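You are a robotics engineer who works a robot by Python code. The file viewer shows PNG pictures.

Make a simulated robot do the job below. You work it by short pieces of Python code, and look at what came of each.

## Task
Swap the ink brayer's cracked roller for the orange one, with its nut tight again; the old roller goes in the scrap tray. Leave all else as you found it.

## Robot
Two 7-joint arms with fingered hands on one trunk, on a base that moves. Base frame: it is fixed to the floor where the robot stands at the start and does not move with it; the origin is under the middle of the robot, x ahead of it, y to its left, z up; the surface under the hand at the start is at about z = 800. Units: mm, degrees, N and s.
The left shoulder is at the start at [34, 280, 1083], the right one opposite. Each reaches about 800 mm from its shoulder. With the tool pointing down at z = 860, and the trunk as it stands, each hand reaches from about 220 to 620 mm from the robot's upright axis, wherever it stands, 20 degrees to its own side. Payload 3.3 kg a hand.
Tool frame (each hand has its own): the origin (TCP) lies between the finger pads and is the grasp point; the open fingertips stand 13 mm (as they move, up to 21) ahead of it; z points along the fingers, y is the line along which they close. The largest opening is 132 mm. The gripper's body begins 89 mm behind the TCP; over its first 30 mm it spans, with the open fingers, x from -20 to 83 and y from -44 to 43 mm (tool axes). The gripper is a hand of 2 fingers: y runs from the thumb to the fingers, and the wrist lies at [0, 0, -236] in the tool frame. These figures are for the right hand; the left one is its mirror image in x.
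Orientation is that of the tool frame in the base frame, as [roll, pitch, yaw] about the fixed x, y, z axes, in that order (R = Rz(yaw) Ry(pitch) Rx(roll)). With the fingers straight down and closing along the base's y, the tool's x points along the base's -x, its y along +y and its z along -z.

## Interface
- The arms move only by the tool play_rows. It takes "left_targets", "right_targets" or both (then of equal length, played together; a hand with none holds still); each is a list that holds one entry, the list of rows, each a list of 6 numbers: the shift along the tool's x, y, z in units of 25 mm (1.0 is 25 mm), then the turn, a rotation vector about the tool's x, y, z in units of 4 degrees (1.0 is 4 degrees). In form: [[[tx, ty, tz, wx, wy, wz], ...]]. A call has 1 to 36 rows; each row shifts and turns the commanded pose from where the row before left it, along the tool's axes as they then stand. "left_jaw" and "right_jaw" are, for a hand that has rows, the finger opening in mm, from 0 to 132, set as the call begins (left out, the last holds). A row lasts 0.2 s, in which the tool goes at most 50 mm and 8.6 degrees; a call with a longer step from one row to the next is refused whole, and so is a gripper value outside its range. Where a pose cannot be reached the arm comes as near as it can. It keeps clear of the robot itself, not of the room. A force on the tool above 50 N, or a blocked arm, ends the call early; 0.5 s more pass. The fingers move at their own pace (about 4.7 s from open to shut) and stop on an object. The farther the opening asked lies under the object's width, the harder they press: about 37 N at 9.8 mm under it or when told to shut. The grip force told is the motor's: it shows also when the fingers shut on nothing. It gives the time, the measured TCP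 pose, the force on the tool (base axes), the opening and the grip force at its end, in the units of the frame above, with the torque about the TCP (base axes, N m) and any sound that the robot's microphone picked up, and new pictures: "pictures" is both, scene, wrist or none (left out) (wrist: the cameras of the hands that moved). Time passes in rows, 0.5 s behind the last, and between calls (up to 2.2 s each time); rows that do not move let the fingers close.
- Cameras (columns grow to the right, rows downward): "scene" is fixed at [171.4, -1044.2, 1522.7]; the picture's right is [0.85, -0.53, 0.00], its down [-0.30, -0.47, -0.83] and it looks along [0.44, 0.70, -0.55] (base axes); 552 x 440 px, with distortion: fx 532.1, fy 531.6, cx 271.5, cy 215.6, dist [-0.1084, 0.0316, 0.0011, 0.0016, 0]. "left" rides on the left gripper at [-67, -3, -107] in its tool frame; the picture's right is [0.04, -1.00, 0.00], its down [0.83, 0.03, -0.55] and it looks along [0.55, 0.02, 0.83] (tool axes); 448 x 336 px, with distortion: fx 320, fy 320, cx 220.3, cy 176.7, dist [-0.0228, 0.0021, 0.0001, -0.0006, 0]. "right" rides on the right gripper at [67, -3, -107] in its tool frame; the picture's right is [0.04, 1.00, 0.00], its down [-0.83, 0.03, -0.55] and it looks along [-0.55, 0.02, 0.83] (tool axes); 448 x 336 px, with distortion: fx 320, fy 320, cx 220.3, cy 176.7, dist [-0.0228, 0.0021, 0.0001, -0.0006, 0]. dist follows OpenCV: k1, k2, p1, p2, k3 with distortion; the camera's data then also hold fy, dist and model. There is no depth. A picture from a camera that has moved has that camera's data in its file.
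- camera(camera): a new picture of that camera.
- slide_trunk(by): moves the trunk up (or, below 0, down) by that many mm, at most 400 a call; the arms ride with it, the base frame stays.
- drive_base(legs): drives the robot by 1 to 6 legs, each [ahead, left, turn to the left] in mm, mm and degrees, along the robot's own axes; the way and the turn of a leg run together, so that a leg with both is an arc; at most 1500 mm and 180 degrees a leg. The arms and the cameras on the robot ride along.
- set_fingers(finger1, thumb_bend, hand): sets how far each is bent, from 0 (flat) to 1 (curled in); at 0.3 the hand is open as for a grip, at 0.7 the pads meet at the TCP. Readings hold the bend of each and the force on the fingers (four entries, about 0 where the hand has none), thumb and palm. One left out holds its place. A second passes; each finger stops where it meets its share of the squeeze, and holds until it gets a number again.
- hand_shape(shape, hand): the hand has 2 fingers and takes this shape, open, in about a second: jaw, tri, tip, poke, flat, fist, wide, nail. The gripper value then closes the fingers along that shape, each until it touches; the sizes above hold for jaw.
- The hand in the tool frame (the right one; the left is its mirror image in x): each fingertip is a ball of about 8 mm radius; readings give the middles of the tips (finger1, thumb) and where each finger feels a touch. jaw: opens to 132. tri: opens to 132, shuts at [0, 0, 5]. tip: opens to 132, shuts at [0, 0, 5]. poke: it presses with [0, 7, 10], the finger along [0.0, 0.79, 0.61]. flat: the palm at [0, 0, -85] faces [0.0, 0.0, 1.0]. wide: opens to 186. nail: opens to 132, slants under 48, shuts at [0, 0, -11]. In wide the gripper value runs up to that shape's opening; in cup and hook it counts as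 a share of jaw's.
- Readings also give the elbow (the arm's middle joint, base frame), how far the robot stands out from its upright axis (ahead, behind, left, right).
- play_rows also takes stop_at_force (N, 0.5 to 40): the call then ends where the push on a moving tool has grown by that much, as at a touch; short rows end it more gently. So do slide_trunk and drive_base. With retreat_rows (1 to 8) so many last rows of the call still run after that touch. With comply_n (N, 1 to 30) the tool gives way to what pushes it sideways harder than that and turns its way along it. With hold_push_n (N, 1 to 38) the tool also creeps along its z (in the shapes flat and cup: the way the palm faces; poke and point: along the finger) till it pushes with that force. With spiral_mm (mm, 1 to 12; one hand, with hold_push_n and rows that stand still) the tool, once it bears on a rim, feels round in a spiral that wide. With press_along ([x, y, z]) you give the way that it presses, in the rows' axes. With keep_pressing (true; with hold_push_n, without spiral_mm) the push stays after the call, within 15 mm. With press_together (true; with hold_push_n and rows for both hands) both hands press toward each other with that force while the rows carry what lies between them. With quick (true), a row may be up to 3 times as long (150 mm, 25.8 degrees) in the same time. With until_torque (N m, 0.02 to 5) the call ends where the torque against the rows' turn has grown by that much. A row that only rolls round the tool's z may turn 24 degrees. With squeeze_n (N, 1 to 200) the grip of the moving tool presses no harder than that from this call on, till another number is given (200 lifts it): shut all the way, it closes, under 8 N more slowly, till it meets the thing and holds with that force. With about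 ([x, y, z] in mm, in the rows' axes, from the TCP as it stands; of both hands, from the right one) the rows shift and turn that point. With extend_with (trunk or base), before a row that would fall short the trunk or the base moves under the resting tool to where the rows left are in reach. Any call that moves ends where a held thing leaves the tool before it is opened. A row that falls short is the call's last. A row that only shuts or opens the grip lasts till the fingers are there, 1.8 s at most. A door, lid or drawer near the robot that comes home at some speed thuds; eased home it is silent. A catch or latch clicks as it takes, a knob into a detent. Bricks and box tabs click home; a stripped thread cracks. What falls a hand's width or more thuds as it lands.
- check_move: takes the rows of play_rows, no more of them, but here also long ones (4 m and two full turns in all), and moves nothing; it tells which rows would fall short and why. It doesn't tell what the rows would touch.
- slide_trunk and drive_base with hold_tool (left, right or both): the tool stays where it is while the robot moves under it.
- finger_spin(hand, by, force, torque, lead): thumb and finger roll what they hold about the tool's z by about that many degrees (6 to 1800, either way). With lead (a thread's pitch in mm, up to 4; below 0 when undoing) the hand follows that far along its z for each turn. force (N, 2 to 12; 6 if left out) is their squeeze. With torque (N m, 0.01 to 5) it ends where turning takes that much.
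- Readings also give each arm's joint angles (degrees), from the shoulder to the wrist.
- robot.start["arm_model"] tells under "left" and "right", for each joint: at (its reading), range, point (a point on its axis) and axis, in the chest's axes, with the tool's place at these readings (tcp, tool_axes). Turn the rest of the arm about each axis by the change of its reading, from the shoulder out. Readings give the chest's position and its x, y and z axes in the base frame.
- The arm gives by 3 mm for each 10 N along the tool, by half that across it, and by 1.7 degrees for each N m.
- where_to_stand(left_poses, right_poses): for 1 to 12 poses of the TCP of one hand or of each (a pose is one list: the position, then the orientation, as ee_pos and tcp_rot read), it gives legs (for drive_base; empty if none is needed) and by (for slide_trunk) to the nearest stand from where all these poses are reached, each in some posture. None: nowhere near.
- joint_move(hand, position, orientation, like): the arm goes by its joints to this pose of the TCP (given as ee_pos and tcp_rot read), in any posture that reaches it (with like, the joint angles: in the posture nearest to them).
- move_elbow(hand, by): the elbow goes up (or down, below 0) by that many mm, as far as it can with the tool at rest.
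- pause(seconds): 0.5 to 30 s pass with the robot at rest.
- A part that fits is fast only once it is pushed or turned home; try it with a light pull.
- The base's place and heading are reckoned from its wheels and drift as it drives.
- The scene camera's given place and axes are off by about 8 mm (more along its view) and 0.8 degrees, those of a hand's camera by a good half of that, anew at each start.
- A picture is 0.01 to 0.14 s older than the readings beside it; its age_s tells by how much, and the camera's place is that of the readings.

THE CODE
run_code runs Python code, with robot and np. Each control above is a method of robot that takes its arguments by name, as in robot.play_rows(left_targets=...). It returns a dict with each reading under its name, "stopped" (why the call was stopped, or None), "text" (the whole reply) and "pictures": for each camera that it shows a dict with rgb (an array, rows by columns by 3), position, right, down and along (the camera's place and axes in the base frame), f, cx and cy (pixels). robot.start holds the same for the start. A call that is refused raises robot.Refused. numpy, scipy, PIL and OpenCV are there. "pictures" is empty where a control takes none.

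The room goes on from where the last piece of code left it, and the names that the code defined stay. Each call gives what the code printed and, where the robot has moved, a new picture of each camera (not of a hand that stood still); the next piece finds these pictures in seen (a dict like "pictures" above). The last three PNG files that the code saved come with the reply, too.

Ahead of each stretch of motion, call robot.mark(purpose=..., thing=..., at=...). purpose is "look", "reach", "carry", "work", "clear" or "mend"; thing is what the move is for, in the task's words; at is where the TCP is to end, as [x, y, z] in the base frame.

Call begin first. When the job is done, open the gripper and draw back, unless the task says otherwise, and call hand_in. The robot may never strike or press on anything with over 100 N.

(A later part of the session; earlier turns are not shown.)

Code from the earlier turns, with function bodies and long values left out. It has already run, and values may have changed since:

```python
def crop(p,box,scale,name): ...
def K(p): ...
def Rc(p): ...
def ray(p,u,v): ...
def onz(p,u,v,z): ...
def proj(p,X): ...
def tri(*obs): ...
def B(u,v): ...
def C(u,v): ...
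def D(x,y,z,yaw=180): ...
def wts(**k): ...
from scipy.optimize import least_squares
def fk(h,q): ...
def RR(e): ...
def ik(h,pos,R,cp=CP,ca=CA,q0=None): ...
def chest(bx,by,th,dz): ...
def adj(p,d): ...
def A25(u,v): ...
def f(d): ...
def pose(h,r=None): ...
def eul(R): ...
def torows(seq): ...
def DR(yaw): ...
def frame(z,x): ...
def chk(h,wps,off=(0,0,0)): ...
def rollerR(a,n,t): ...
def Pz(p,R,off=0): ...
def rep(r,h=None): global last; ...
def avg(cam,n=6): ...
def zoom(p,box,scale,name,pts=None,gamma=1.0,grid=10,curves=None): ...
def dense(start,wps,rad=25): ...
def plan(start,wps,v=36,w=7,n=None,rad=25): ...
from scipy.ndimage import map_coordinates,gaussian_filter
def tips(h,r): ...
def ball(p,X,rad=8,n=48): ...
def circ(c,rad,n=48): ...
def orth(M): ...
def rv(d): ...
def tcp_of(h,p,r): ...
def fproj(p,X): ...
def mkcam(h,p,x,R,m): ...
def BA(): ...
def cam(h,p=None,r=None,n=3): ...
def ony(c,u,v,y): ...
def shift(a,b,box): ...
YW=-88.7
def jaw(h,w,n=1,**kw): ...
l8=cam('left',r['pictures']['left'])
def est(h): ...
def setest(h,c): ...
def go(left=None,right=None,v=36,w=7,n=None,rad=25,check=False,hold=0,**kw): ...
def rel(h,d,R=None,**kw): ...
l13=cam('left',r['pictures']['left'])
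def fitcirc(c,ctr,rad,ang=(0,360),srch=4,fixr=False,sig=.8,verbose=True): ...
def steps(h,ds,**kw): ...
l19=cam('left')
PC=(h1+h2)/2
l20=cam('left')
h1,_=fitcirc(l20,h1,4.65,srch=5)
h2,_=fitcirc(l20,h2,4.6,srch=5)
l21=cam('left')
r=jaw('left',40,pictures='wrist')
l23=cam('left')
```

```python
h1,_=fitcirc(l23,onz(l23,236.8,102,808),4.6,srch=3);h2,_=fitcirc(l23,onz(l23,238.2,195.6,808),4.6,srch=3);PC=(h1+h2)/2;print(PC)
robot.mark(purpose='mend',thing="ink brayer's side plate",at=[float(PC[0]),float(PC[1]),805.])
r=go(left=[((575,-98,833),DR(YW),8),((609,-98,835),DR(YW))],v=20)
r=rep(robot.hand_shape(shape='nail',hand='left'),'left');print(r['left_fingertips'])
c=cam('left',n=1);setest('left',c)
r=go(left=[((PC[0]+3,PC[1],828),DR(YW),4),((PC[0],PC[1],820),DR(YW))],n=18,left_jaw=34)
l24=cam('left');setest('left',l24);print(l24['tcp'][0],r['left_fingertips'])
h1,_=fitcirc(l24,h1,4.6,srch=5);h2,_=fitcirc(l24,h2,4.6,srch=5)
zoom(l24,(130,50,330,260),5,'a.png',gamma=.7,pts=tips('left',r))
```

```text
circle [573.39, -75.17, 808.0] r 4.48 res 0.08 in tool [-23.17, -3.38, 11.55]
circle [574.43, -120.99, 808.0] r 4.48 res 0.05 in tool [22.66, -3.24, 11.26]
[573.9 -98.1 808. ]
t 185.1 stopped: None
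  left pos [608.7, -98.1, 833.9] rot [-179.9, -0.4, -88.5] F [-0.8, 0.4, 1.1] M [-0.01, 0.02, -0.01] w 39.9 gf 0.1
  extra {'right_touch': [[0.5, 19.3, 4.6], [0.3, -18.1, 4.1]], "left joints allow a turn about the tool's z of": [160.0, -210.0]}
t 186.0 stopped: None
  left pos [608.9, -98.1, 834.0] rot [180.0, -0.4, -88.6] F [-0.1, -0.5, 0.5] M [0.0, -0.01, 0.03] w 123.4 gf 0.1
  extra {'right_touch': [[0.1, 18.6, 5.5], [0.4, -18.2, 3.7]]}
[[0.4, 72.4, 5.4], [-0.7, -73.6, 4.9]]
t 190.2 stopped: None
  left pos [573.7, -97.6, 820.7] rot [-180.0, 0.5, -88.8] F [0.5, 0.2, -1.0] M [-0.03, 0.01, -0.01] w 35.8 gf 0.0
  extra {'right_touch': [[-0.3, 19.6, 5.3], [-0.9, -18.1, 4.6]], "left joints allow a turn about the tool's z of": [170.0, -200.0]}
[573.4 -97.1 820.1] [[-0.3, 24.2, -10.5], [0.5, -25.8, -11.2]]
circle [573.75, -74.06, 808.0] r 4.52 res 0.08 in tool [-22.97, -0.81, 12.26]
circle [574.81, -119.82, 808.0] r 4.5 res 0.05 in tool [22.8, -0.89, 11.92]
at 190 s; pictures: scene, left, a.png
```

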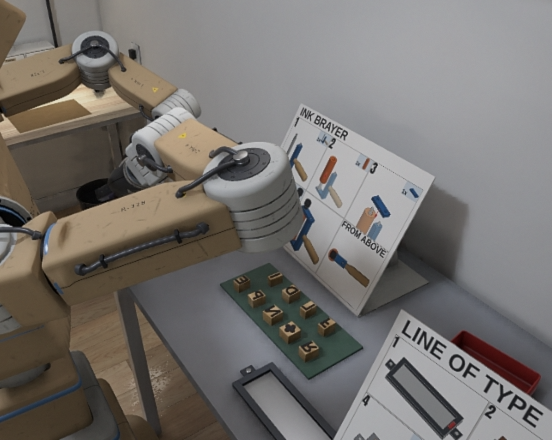

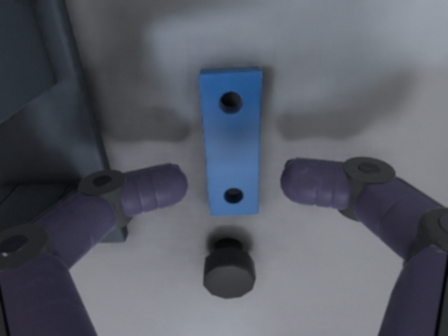

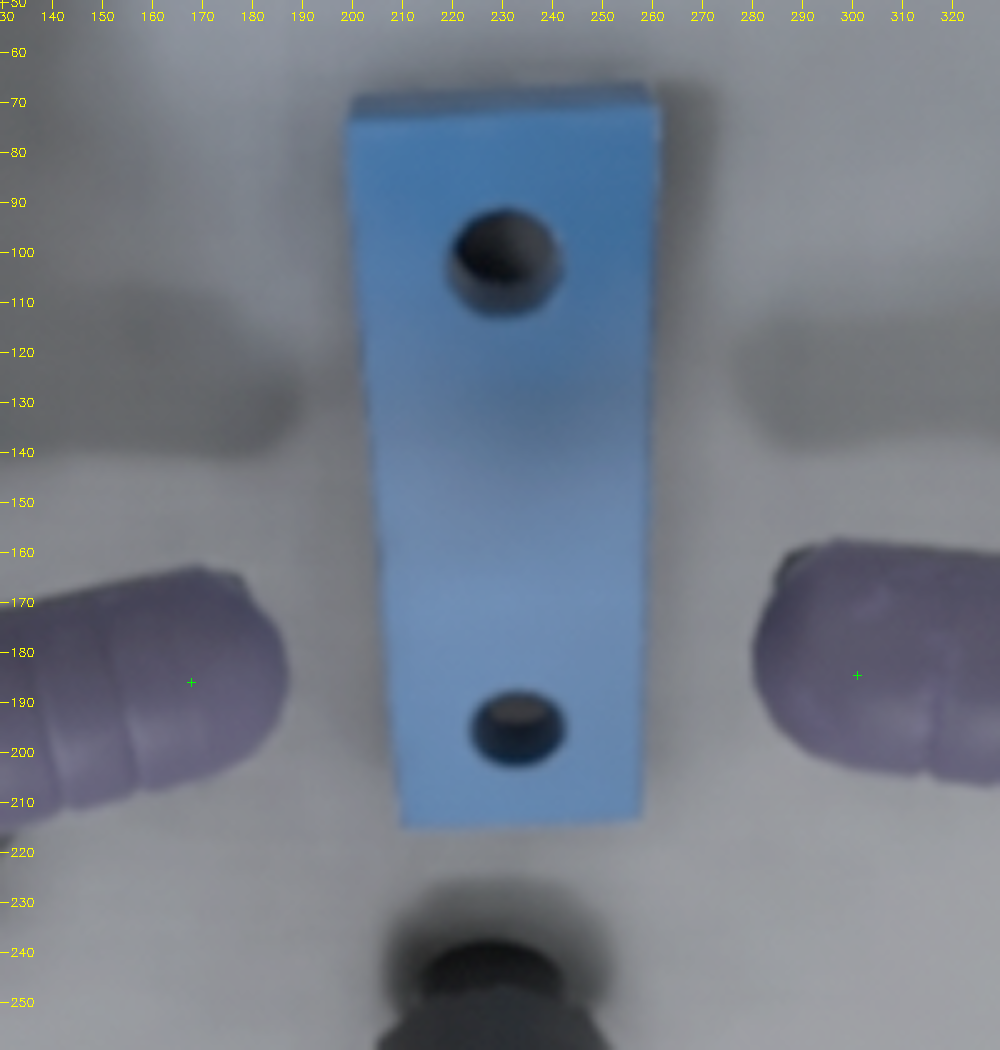

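```python
r=steps('left',[(0.3,0,-4)]+[(0,0,-4)]*3+[(0,0,-1.2)]*8,stop_at_force=2.5)
print(r['left_fingertips'])
if r['left_ee_pos'][2]<804:
    r=jaw('left',0,n=6,squeeze_n=5,hold_push_n=3)
    l25=cam('left');setest('left',l25);print(l25['tcp'][0],r['left_fingertips'])
    zoom(l25,(130,50,330,260),5,'a.png',gamma=.7)
    if r['left_grip_force']>3:
        r=steps('left',[(0,0,5),(0,0,8)])
        l26=cam('left');R26=r;setest('left',l26);print(l26['tcp'][0],r['left_fingertips'])
        zoom(l26,(130,50,330,260),5,'b.png',gamma=.7)
```

```text
t 192.9 stopped: stopped in row 11 (left hand): the force on the tool changed by as much as was asked; the commanded pose now lies on the row's line, as far along as the tool got
  left pos [572.7, -96.0, 797.2] rot [-180.0, 0.5, -88.8] F [0.1, -0.1, 1.6] M [0.03, 0.0, 0.0] w 34.3 gf 0.0
  extra {'left_touch': [[4.5, 20.4, -3.2], [0.3, -25.0, -2.4]], 'right_touch': [[-0.9, 18.5, 5.0], [0.0, -18.3, 3.8]], "left joints allow a turn about the tool's z of": [170.0, -200.0], 'stopped in row 11 (left hand)': "the force on the tool changed by as much as was asked; the commanded pose now lies on the row's line, as far along as the tool got"}
[[-0.3, 24.2, -10.5], [0.1, -25.1, -11.3]]
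t 195.1 stopped: None
  left pos [572.9, -96.6, 795.5] rot [-180.0, 0.5, -88.7] F [1.1, 0.7, 2.7] M [-0.01, -0.01, 0.0] w 20.8 gf 4.3
  extra {'left_mean force': [0.66, 0.11, 2.38], 'left_touch': [[0.1, 13.1, -10.3], [-0.1, -14.3, -8.9]], 'right_mean force': [-0.04, -0.01, -1.34], 'right_touch': [[0.1, 19.3, 4.7], [0.1, -18.2, 4.3]], "left joints allow a turn about the tool's z of": [170.0, -200.0]}
[573.1 -96.1 796.3] [[0.4, 17.6, -12.5], [-0.4, -20.2, -12.4]]
t 196.1 stopped: None
  left pos [573.0, -95.5, 808.5] rot [-180.0, 0.5, -88.8] F [0.4, 0.1, 0.6] M [-0.03, -0.02, 0.03] w 20.7 gf 4.7
  extra {'left_touch': [[-0.1, 11.8, -10.9], [-0.5, -12.5, -11.1]], 'right_touch': [[0.2, 18.4, 5.5], [0.2, -17.6, 4.4]], "left joints allow a turn about the tool's z of": [170.0, -200.0]}
[572.7 -95.7 808.6] [[0.1, 16.7, -11.1], [-0.4, -20.2, -12.4]]
at 196 s; pictures: scene, left, a.png, b.png
```

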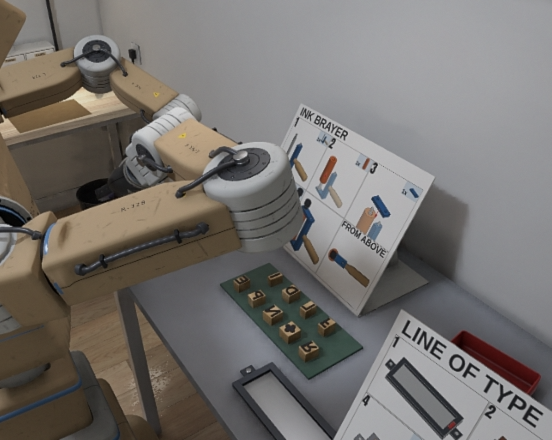

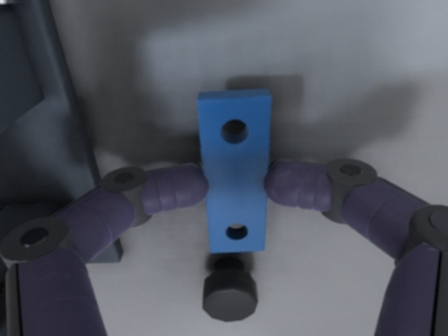

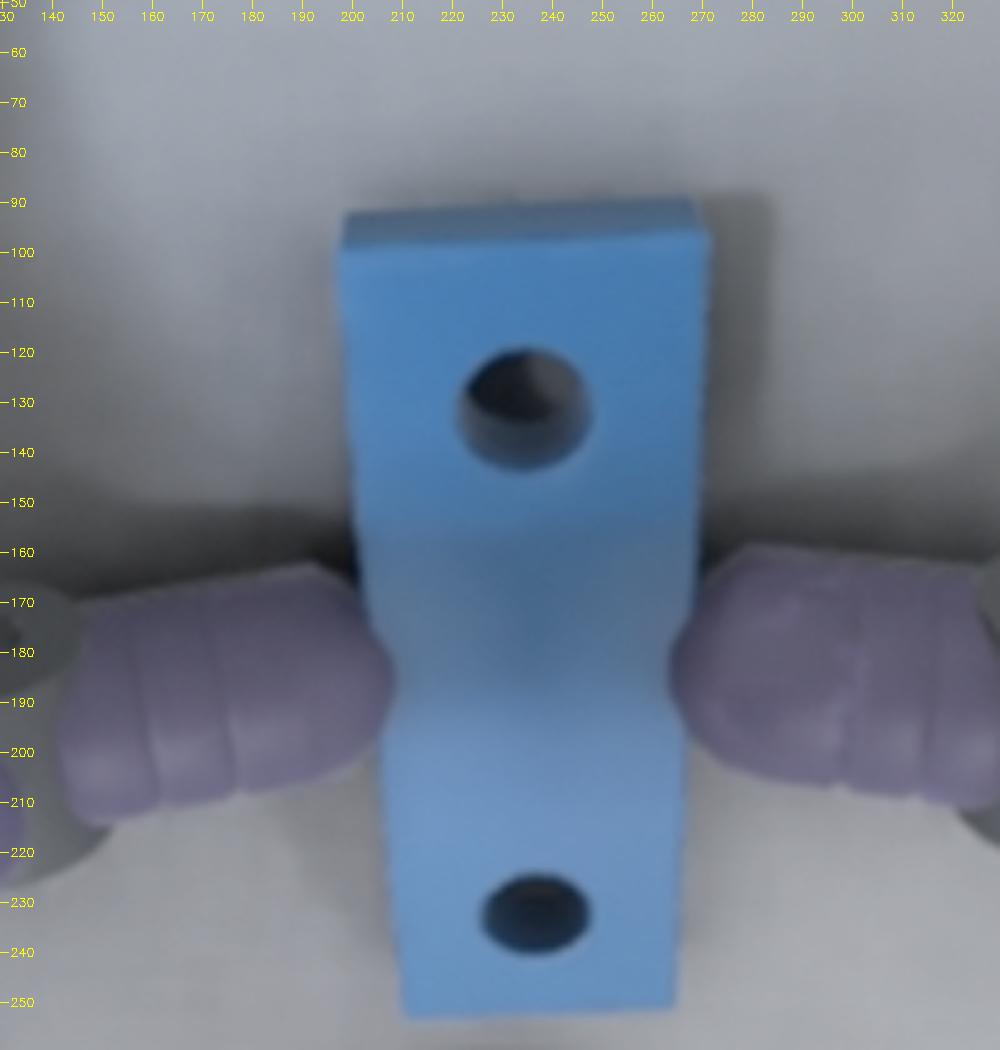

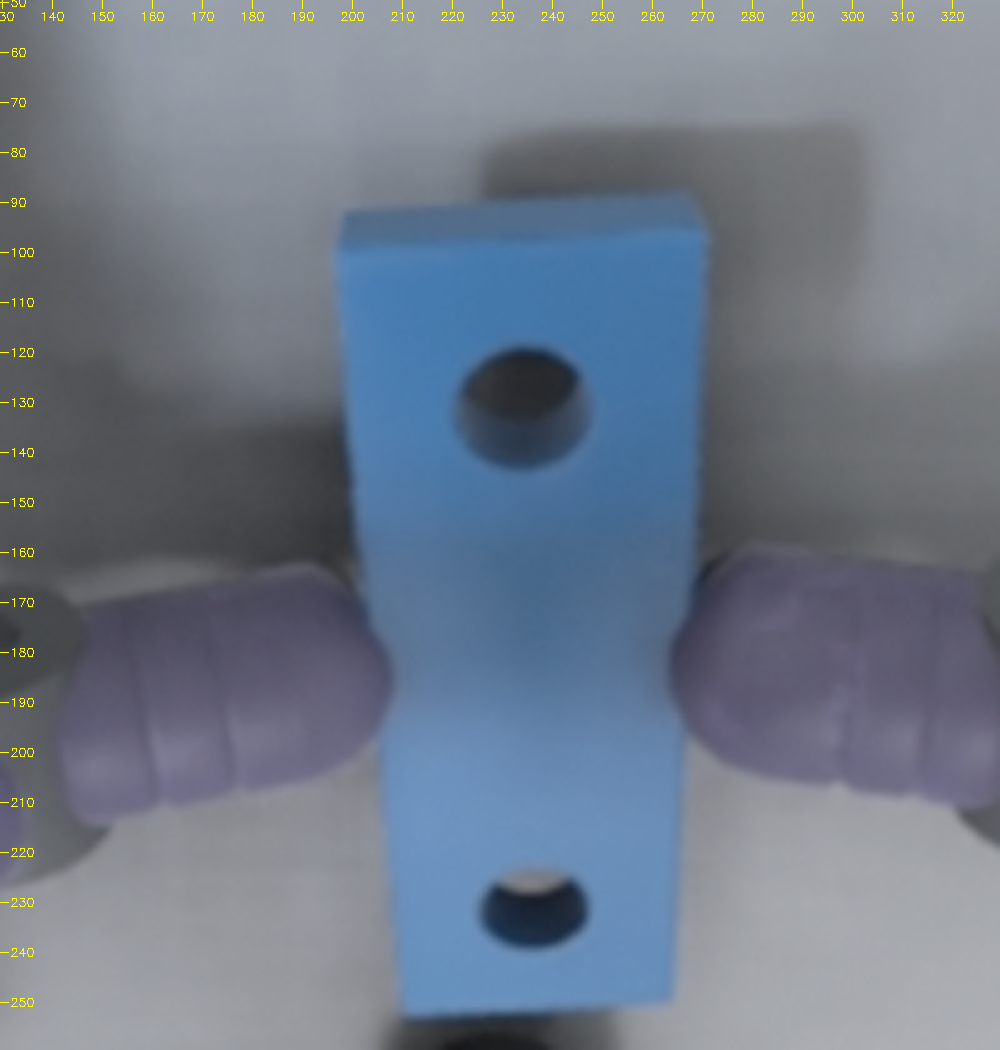

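```python
def edges(c,X,N,srch,sig=.8):
    im=gaussian_filter(c['rgb'].astype(float),(sig,sig,0));uv=fproj(c,X);nn=fproj(c,X+.5*N)-uv;nn/=np.linalg.norm(nn,axis=1)[:,None];s=np.arange(-srch,srch+.01,.1);E=[]
    for a,n in zip(uv,nn):
        f=lambda o:np.array([map_coordinates(im[...,k],[a[1]+(s+o)*n[1],a[0]+(s+o)*n[0]],order=1) for k in range(3)])
        E.append(a+s[np.linalg.norm(f(.7)-f(-.7),axis=0).argmax()]*n)
    return np.array(E),nn
def pmodel(g):
    L1,L2,W,H,r1_,r2_=g;X=[];N=[]
    for s in(-1,1):
        for x in np.r_[np.arange(-32,-13,1.5),np.arange(13,33,1.5)]: X.append((x,s*W,0));N.append((0,s,0))
        for y in np.arange(-10,10.1,1.25): X.append((-L1 if s<0 else L2,y,0));N.append((s,0,0))
        for t in np.radians(np.arange(0,360,15)):
            q=r1_ if s<0 else r2_;X.append((s*H+q*np.cos(t),q*np.sin(t),0));N.append((np.cos(t),np.sin(t),0))
    return np.array(X,float),np.array(N,float)
PG=np.array([34.7,34.7,12,22.88,4.5,4.5])
def fitplate(c,z0,learn=False,srch=3):
    global PG
    x,R=c['tcp'];z=np.array(z0,float)
    for it in range(4):
        X,N=pmodel(PG);Rw=R@rv(z[3:]);E,nn=edges(c,x+R@z[:3]+X@Rw.T,N@Rw.T,srch)
        def f(q):
            g=q[6:] if learn else PG;Xw=x+R@q[:3]+pmodel(g)[0]@(R@rv(q[3:6])).T;e=((fproj(c,Xw)-E)*nn).sum(1)
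            return np.r_[e,(Xw[:,2]-808)*.5] if learn else e
        so=least_squares(f,np.r_[z,PG] if learn else z,loss='cauchy',f_scale=.5);z=so.x[:6];srch=max(1.5,srch*.7)
        if learn: PG=so.x[6:]
    print('plate in tool',z.round(2).tolist(),'res',np.median(np.abs(so.fun)).round(2),PG.round(2).tolist());return z
z25=fitplate(l25,[1,-1.6,-11.7,0,0,0],learn=True);z26=fitplate(l26,z25)
STUD=np.array([482.9,-1.8,933.7]);PIN=np.array([484.3,-47.6,928]);MID=(STUD+PIN)/2
yw=np.degrees(np.arctan2(*(PIN-STUD)[1::-1]));print(yw)
Rpl=DR(yw)@rv([0,0,z26[5]]).T;T=np.array([MID[0],MID[1],945])-Rpl@z26[:3];print(T,eul(Rpl))
robot.mark(purpose='carry',thing="ink brayer's side plate",at=[float(T[0]),float(T[1]),914.5])
r=go(left=[((579,-95,870),DR(YW)),((570,-85,955),DR(YW),35),((T[0],T[1],955),Rpl,18),(T,Rpl)],v=20)
l27=cam('left');r27=cam('right');R27=r;setest('left',l27);print(l27['tcp'][0],eul(l27['tcp'][1]));z27=fitplate(l27,z26)
def plw(c,z,pts): x,R=c['tcp'];return x+R@z[:3]+np.array(pts,float)@(R@rv(z[3:])).T
print('hole bottoms',plw(l27,z27,[(-PG[3],0,7),(PG[3],0,7)]))
zoom(l27,(130,50,330,260),5,'a.png',gamma=.7,pts=[STUD,PIN],curves=[plw(l27,z27,pmodel(PG)[0]),circ((*STUD[:2],917),19)])
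zoom(r27,(60,20,180,130),8,'b.png',gamma=.6,pts=[STUD,PIN],curves=[plw(l27,z27,pmodel(PG)[0])])
```

```text
plate in tool [1.46, -1.72, -11.67, -0.33, 0.37, -0.12] res 0.02 [34.84, 34.61, 11.9, 22.91, 4.5, 4.51]
plate in tool [1.32, -1.64, -11.48, -1.57, -0.07, -0.13] res 0.18 [34.84, 34.61, 11.9, 22.91, 4.5, 4.51]
-88.24914581345712
[481.9 -23.4 933.5] [-180.     0.   -88.4]
t 200.0 stopped: None
  left pos [481.6, -22.7, 934.2] rot [179.7, -0.1, -88.8] F [0.2, 0.0, -0.1] M [0.0, 0.01, -0.05] w 20.6 gf 5.1
  extra {'left_touch': [[0.5, 11.0, -10.3], [-0.4, -13.1, -11.5]], 'right_touch': [[-0.1, 19.5, 5.6], [0.7, -18.4, 4.2]], "left joints allow a turn about the tool's z of": [170.0, -170.0]}
[482.5 -23.  933.3] [179.8  -0.1 -88.8]
plate in tool [1.94, -1.55, -10.53, -0.6, 0.33, -0.23] res 0.2 [34.84, 34.61, 11.9, 22.91, 4.5, 4.51]
hole bottoms [[483.5  -2.1 936.6]
 [484.6 -47.9 937. ]]
at 200 s; pictures: scene, left, a.png, b.png
```

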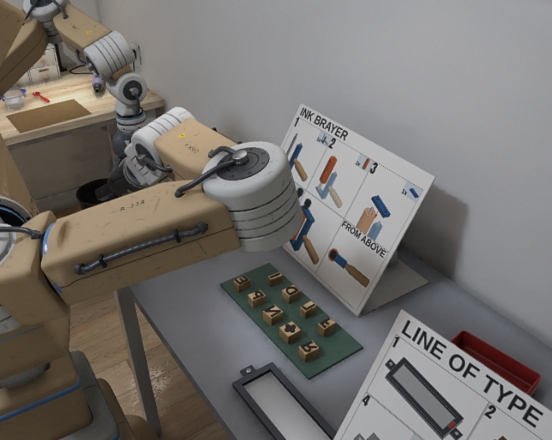

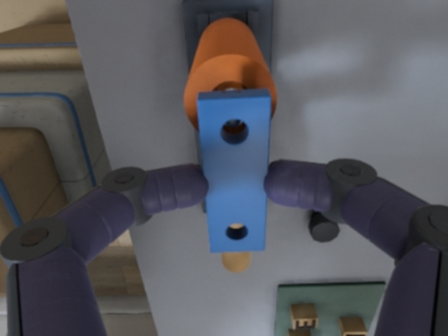

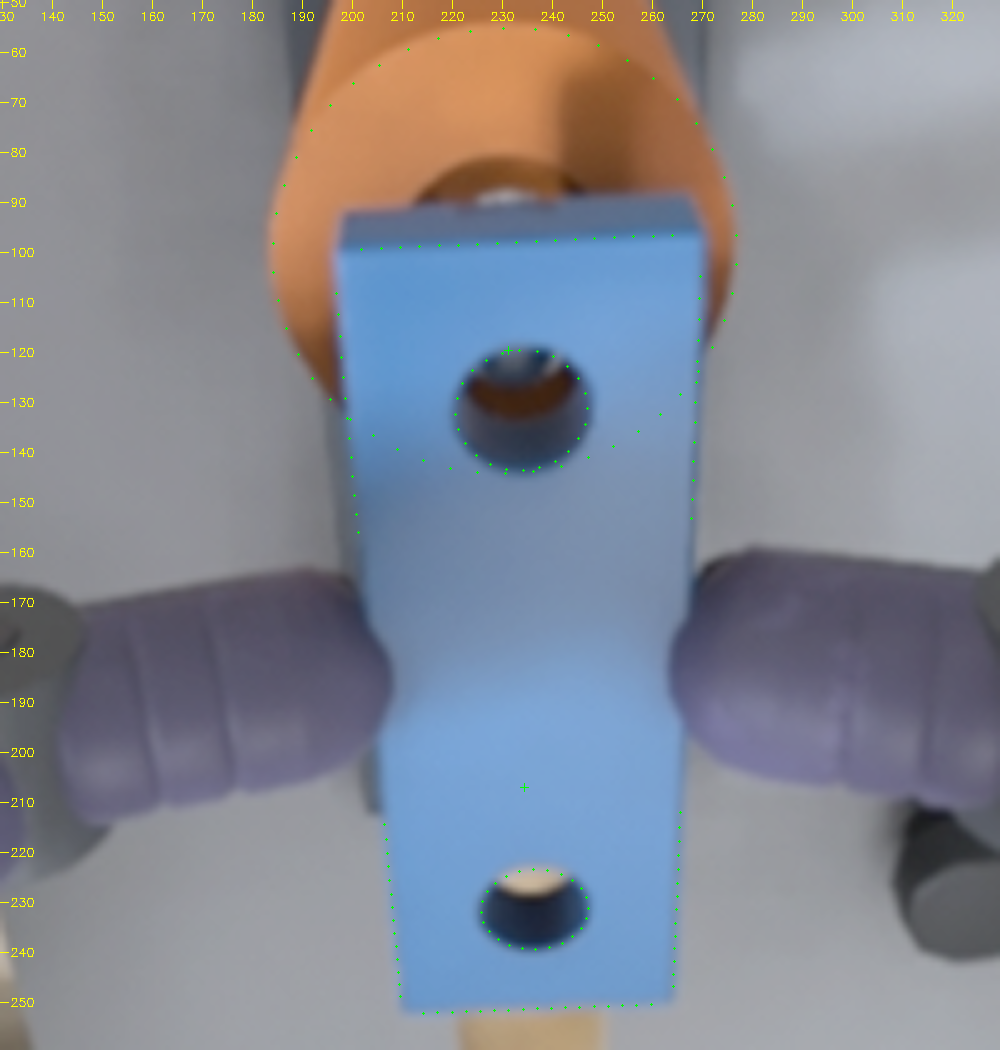

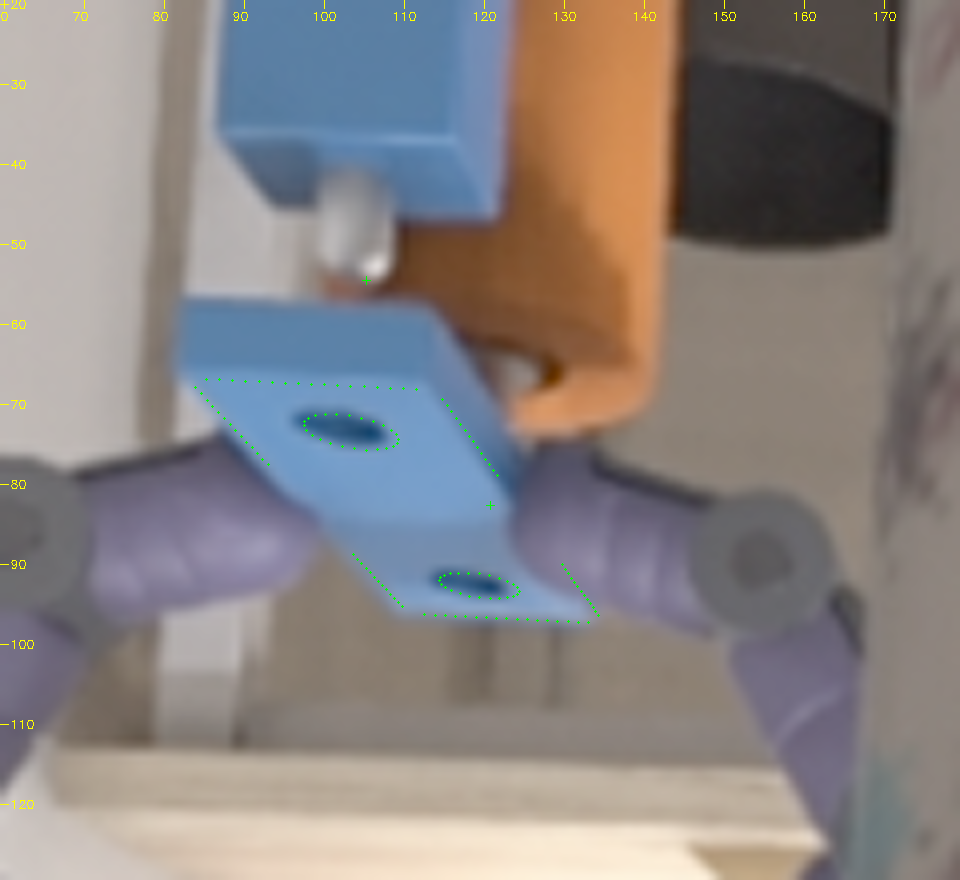

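```python
r=steps('left',[(-0.1,0.2,-1.5)]+[(0,0,-1.3)]*5,stop_at_force=2.5)
l28=cam('left');setest('left',l28);print(l28['tcp'][0]);z28=fitplate(l28,z27)
zoom(l28,(130,50,330,260),5,'c.png',gamma=.7,pts=[STUD,PIN])
sh=shift(l27,l28,(215,215,258,245));sh2=shift(l27,l28,(200,93,268,112));print(sh,sh2)
if not r['stopped'] and abs(z28[4]-z27[4])<2 and max(np.abs(sh[0]))<1.5:
    r=steps('left',[(0,0,-1.3)]*11,stop_at_force=2.5)
l29=cam('left');r29=cam('right');R29=r;setest('left',l29);print(l29['tcp'][0]);z29=fitplate(l29,z28)
print('hole tops',plw(l29,z29,[(-PG[3],0,0),(PG[3],0,0)]))
zoom(l29,(130,50,330,260),5,'a.png',gamma=.7,pts=[STUD,PIN])
zoom(r29,(60,20,180,130),8,'b.png',gamma=.6,pts=[STUD,PIN])
```

```text
t 201.6 stopped: None
  left pos [481.6, -23.8, 925.1] rot [179.7, -0.1, -88.8] F [-0.2, 0.6, 0.4] M [-0.04, -0.05, -0.05] w 20.6 gf 4.8
  extra {'left_touch': [[-0.4, 10.6, -11.7], [-0.2, -12.2, -11.0]], 'right_touch': [[0.0, 19.2, 5.0], [0.3, -17.3, 4.1]], "left joints allow a turn about the tool's z of": [170.0, -170.0]}
[482.7 -23.8 924.8]
plate in tool [1.53, -1.58, -11.15, -0.61, -2.57, -0.44] res 0.2 [34.84, 34.61, 11.9, 22.91, 4.5, 4.51]
([0.07, -2.39], 0.995) ([-0.83, 1.49], 0.997)
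[482.7 -23.8 924.8]
plate in tool [1.56, -1.57, -11.1, -0.62, -2.53, -0.44] res 0.2 [34.84, 34.61, 11.9, 22.91, 4.5, 4.51]
hole tops [[483.7  -2.4 936.9]
 [485.  -48.1 935. ]]
at 202 s; pictures: scene, left, c.png, a.png, b.png
```

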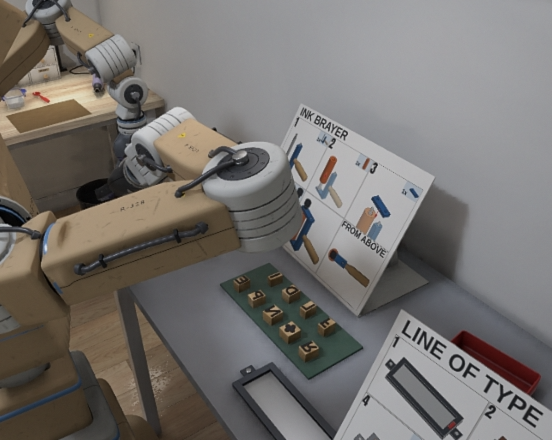

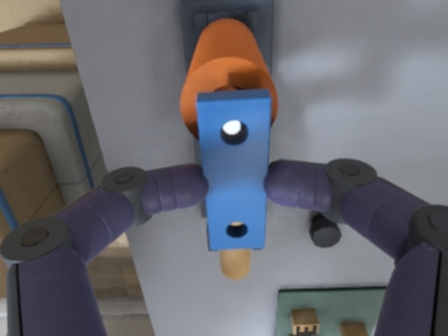

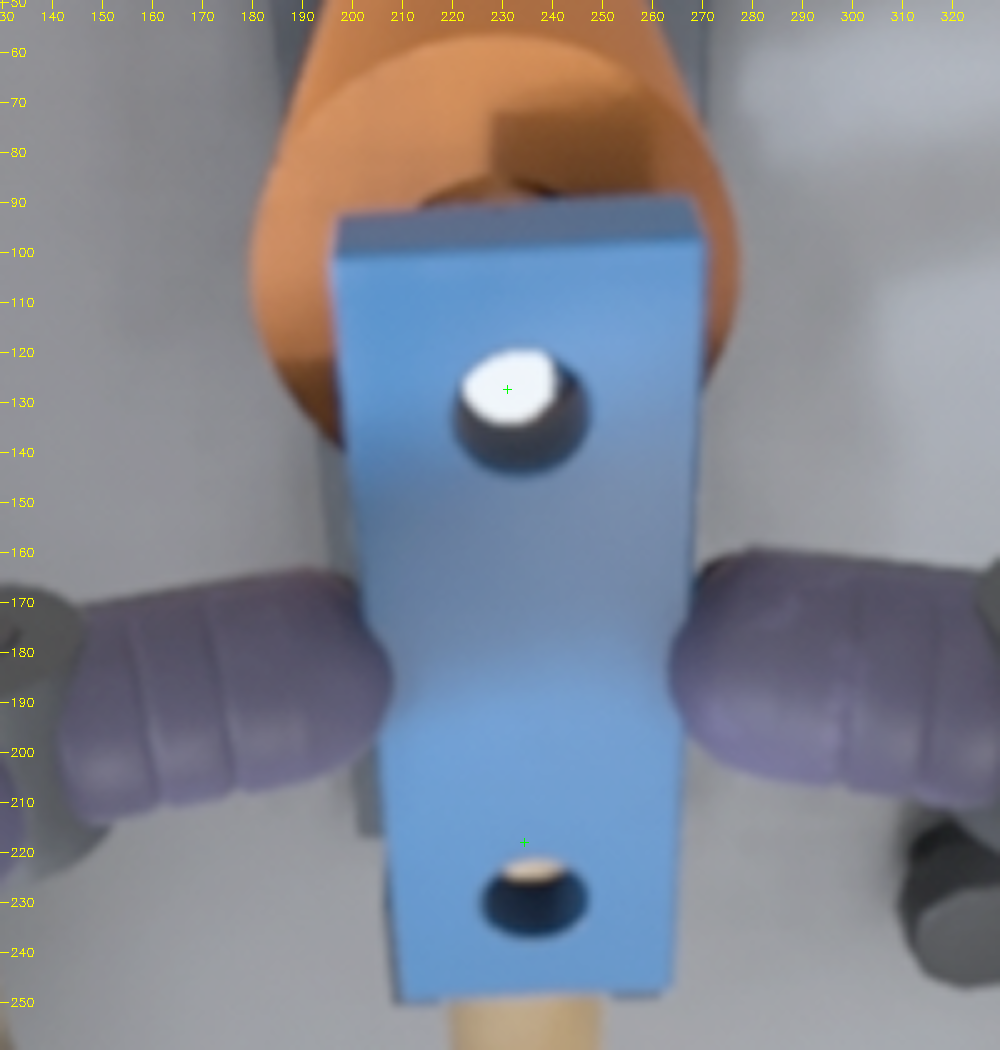

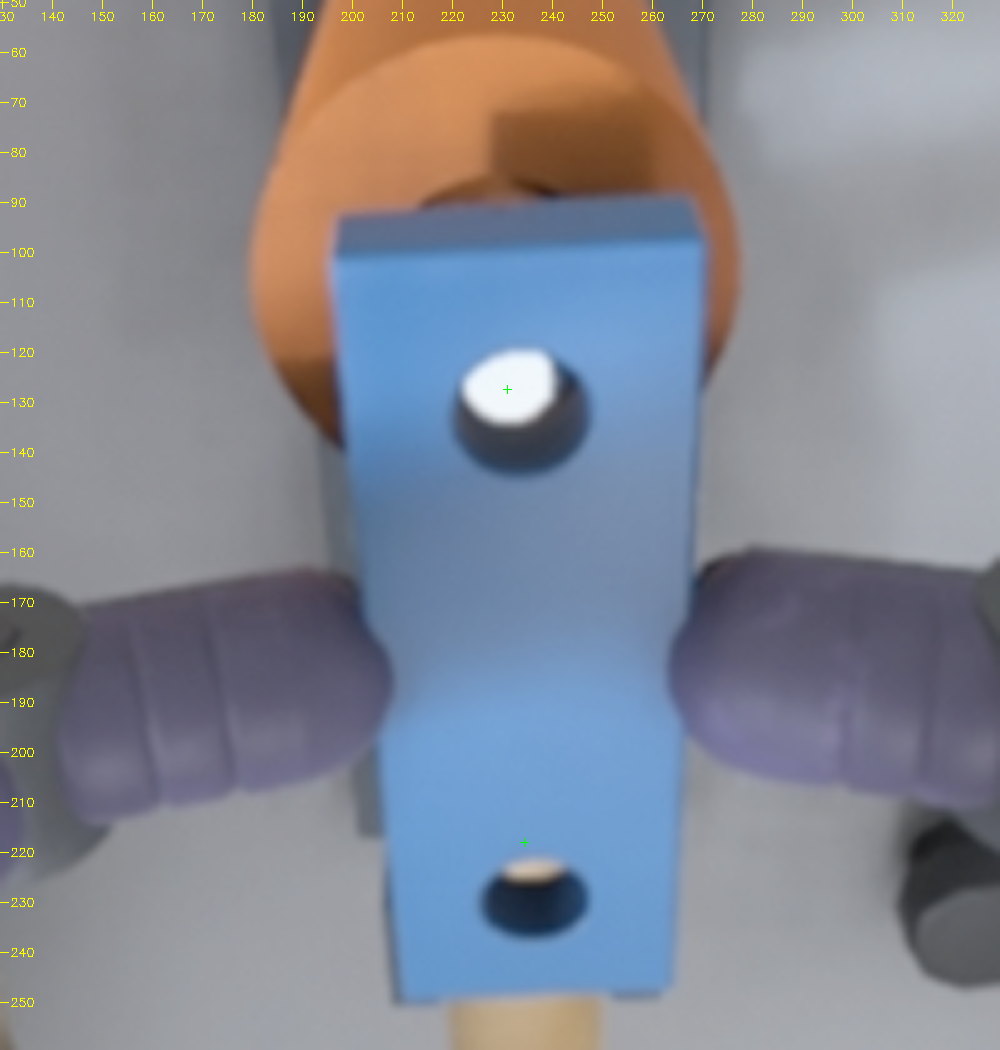

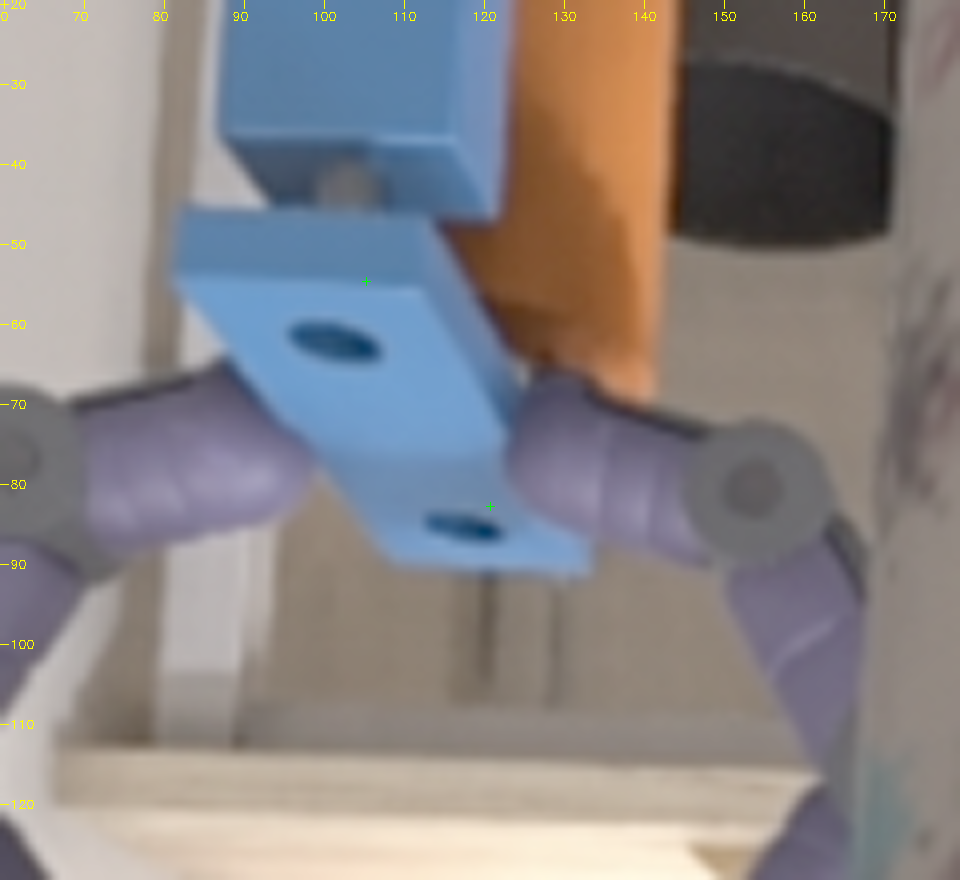

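```python
r=steps('left',[(-0.8,0.9,-0.3),(0,0,-0.7)]+[(0,0,-1.2)]*3,stop_at_force=3)
l30=cam('left');setest('left',l30);print(l30['tcp'][0]);z30=fitplate(l30,z29)
zoom(l30,(130,50,330,260),5,'c.png',gamma=.7,pts=[STUD,PIN])
if not r['stopped'] and abs(z30[4])<4:
    r=steps('left',[(0,0,-1.2)]*7,stop_at_force=3)
l31=cam('left');r31=cam('right');R31=r;setest('left',l31);print(l31['tcp'][0]);z31=fitplate(l31,z30)
print('hole tops',plw(l31,z31,[(-PG[3],0,0),(PG[3],0,0)]))
zoom(l31,(130,50,330,260),5,'a.png',gamma=.7,pts=[STUD,PIN])
zoom(r31,(60,20,180,130),8,'b.png',gamma=.6,pts=[STUD,PIN])
```

```text
t 203.0 stopped: None
  left pos [482.3, -23.1, 920.2] rot [179.7, -0.1, -88.8] F [0.2, -0.3, 0.0] M [0.03, 0.0, -0.04] w 20.6 gf 5.3
  extra {'left_touch': [[0.5, 11.3, -10.5], [-0.1, -12.7, -11.3]], 'right_touch': [[0.3, 18.2, 4.9], [-0.2, -17.4, 4.2]], "left joints allow a turn about the tool's z of": [170.0, -170.0]}
[482.  -23.  920.6]
plate in tool [1.66, -1.57, -10.93, -0.57, -0.05, -0.23] res 0.25 [34.84, 34.61, 11.9, 22.91, 4.5, 4.51]
t 205.3 stopped: stopped in row 7 (left hand): the force on the tool changed by as much as was asked; the commanded pose now lies on the row's line, as far along as the tool got
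  left pos [482.0, -23.0, 913.5] rot [179.7, -0.1, -88.8] F [0.2, 1.1, 2.0] M [-0.02, 0.02, 0.04] w 21.1 gf 5.1
  extra {'left_touch': [[0.2, 11.0, -10.9], [-0.6, -12.6, -12.6]], 'right_touch': [[0.5, 18.7, 5.5], [-0.3, -17.1, 4.1]], "left joints allow a turn about the tool's z of": [170.0, -170.0], 'stopped in row 7 (left hand)': "the force on the tool changed by as much as was asked; the commanded pose now lies on the row's line, as far along as the tool got"}
[482.2 -22.9 913.7]
plate in tool [1.69, -1.52, -11.9, 0.14, 0.02, -0.12] res 0.29 [34.84, 34.61, 11.9, 22.91, 4.5, 4.51]
hole tops [[483.3  -1.6 925.6]
 [484.3 -47.4 925.7]]
at 205 s; pictures: scene, left, c.png, a.png, b.png
```

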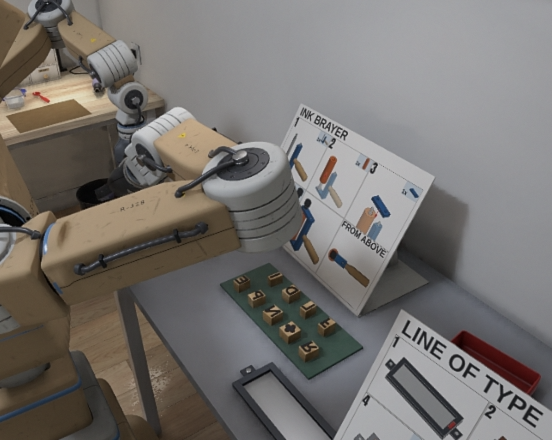

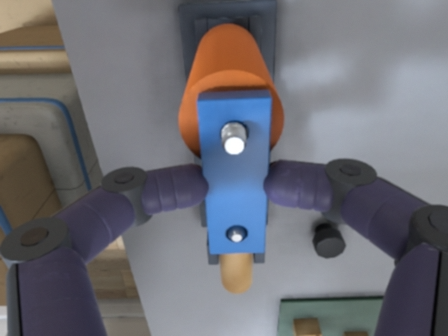

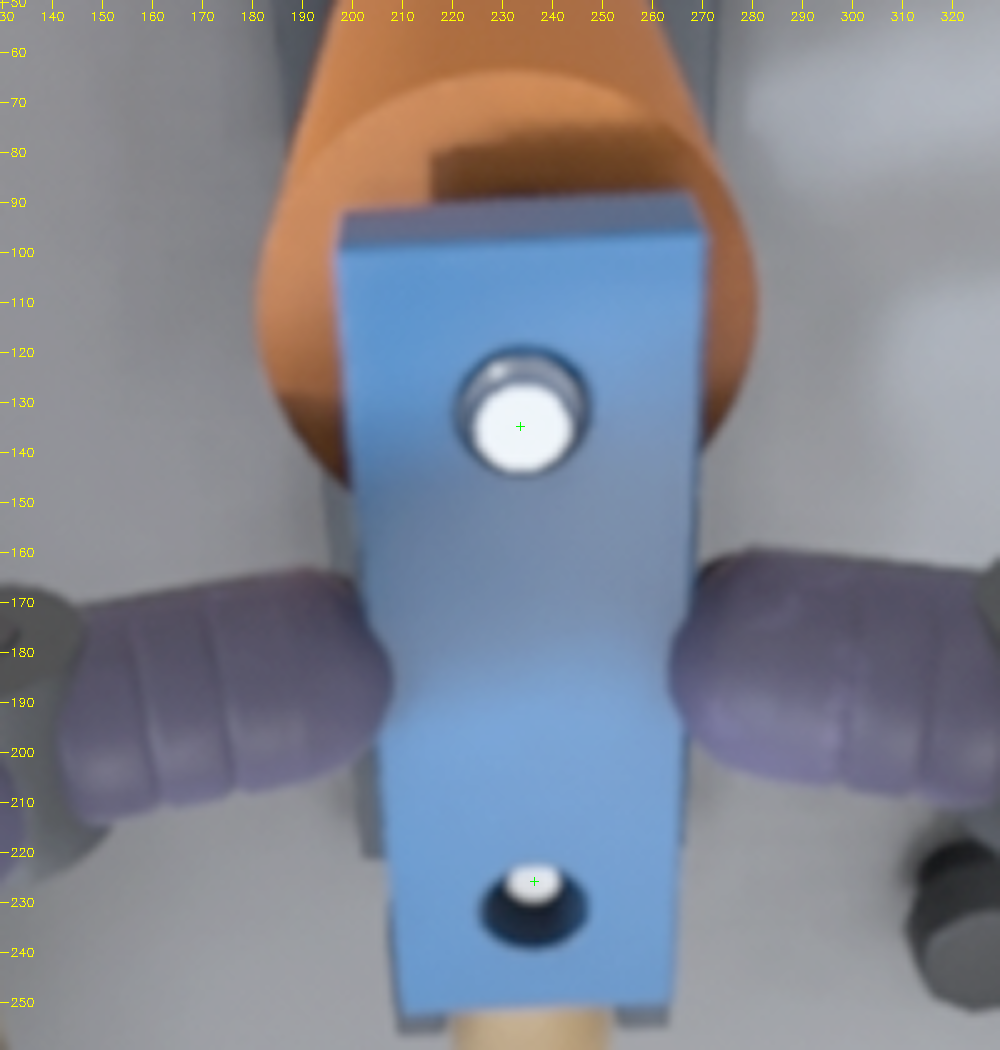

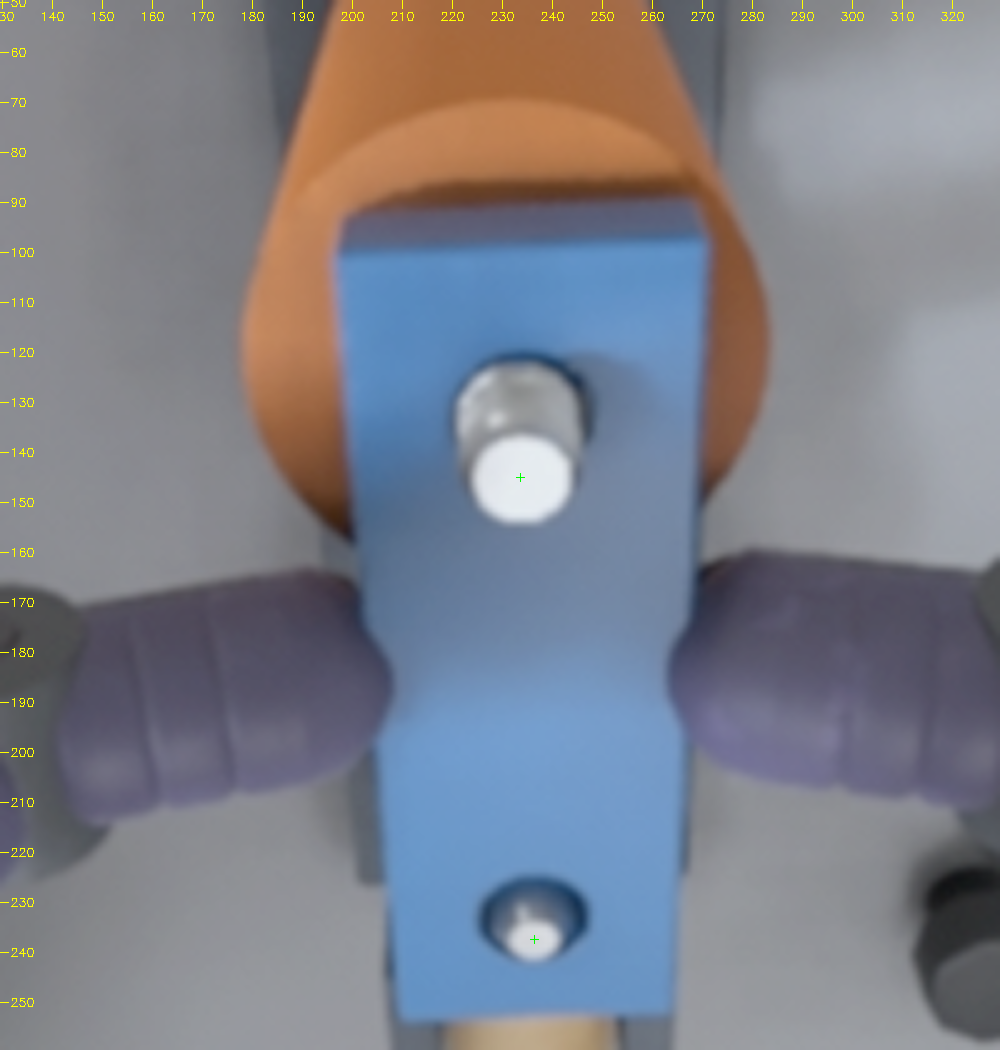

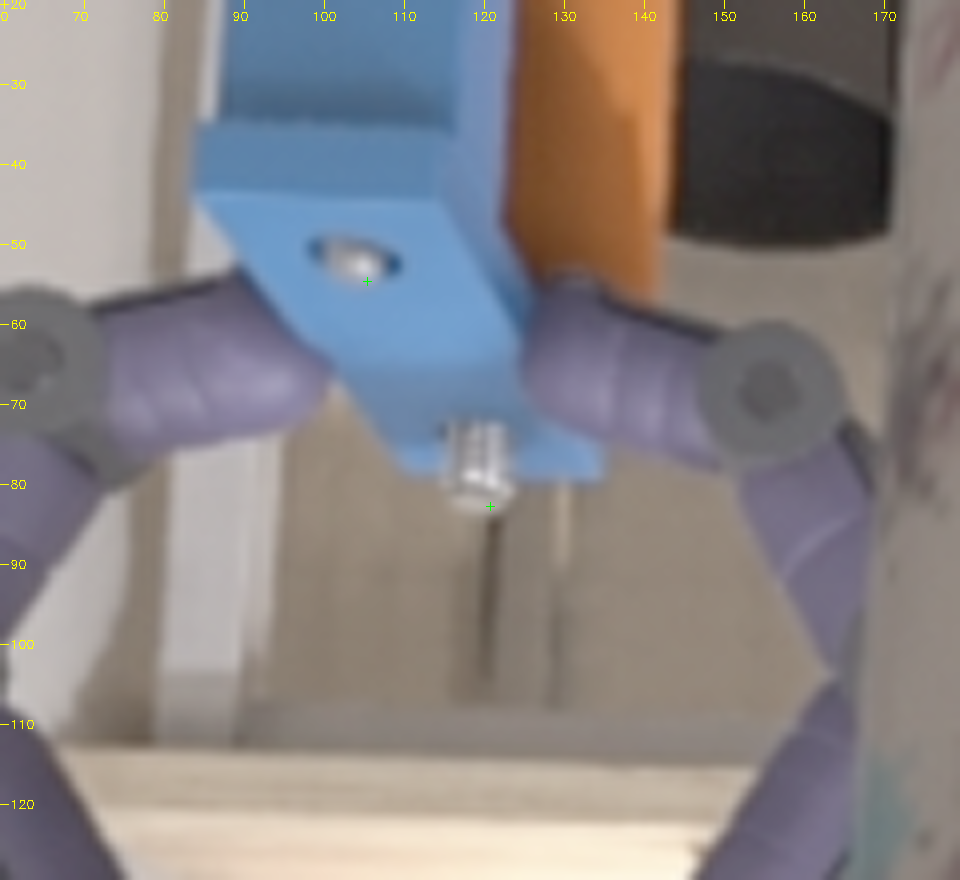

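```python
def deca(c,uvs,z):
    X=np.array([onz(c,u,v,z)[:2] for u,v in uvs])
    so=least_squares(lambda q:np.linalg.norm(X-q,axis=1)-13.6,X.mean(0)+[0,4]);d=X-so.x
    a=np.degrees(np.angle(np.exp(10j*np.arctan2(d[:,1],d[:,0])).mean()))/10;return so.x,a,so.fun
NC,a,res=deca(l8,[(230,195),(248.5,192),(262.3,180.5),(267,163),(201.7,173),(212.5,188.5)],822.5);print(NC,a,res)
flat=(a+18+18)%36-18;YN=-90+flat;print('yaw',YN)
robot.mark(purpose='clear',thing="ink brayer's side plate",at=[500,-38,965])
r=jaw('left',36);setest('left',l31)
r=go(left=[((482.5,-23,950),DR(YW),12),((500,-38,968),DR(YW))],v=24)
robot.mark(purpose='reach',thing="ink brayer's nut",at=[float(NC[0]),float(NC[1]),823.])
r=rep(robot.hand_shape(shape='tip',hand='left'),'left');c=cam('left',n=1);setest('left',c)
r=go(left=[((570,-135,960),DR(YN),35),((NC[0],NC[1],900),DR(YN)),((NC[0],NC[1],832),DR(YN))],n=16,left_jaw=38)
l32=cam('left');setest('left',l32);print(l32['tcp'][0])
nc,_=fitcirc(l32,(*NC,822.5),13.3,ang=(160,380),fixr=True,srch=6)
zoom(l32,(140,90,330,230),5,'a.png',gamma=.6,curves=[circ(nc,13.3)])
```

```text
[ 571.8 -164.4] 9.821120194964875 [ 0.1  0.1 -0.2  0.  -0.1 -0.1]
yaw -98.17887980503512
t 206.5 stopped: None
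  left pos [481.7, -23.1, 913.1] rot [179.7, -0.1, -88.8] F [0.1, -0.4, 0.2] M [0.0, 0.0, 0.03] w 35.3 gf 0.2
  extra {'left_mean force': [0.11, -0.18, 0.72], 'right_mean force': [-0.07, 0.04, -1.38], 'right_touch': [[0.9, 19.0, 4.5], [1.0, -18.2, 4.1]], "left joints allow a turn about the tool's z of": [170.0, -170.0]}
t 207.9 stopped: None
  left pos [498.6, -38.6, 970.4] rot [179.7, -0.1, -88.3] F [0.0, 0.0, 0.8] M [0.02, -0.03, 0.01] w 35.4 gf 0.0
  extra {'right_touch': [[0.0, 19.1, 5.2], [-0.3, -18.0, 4.5]], "left joints allow a turn about the tool's z of": [170.0, -180.0]}
t 208.8 stopped: None
  left pos [498.4, -38.5, 970.3] rot [179.7, -0.1, -88.3] F [0.5, 0.6, -0.5] M [-0.03, 0.03, 0.03] w 128.2 gf 0.1
  extra {'right_touch': [[0.4, 19.2, 5.3], [0.3, -18.2, 4.3]]}
t 212.5 stopped: None
  left pos [572.9, -164.1, 829.6] rot [-179.7, 0.0, -98.1] F [0.9, -0.7, -0.1] M [0.0, 0.05, -0.03] w 38.3 gf 0.1
  extra {'right_touch': [[0.2, 18.7, 5.1], [0.2, -18.1, 3.5]], "left joints allow a turn about the tool's z of": [170.0, -210.0]}
[ 573.7 -164.6  830. ]
circle [573.01, -163.43, 822.5] r 13.3 res 0.16 in tool [-1.02, 0.91, 7.45]
at 213 s; pictures: scene, left, a.png
```

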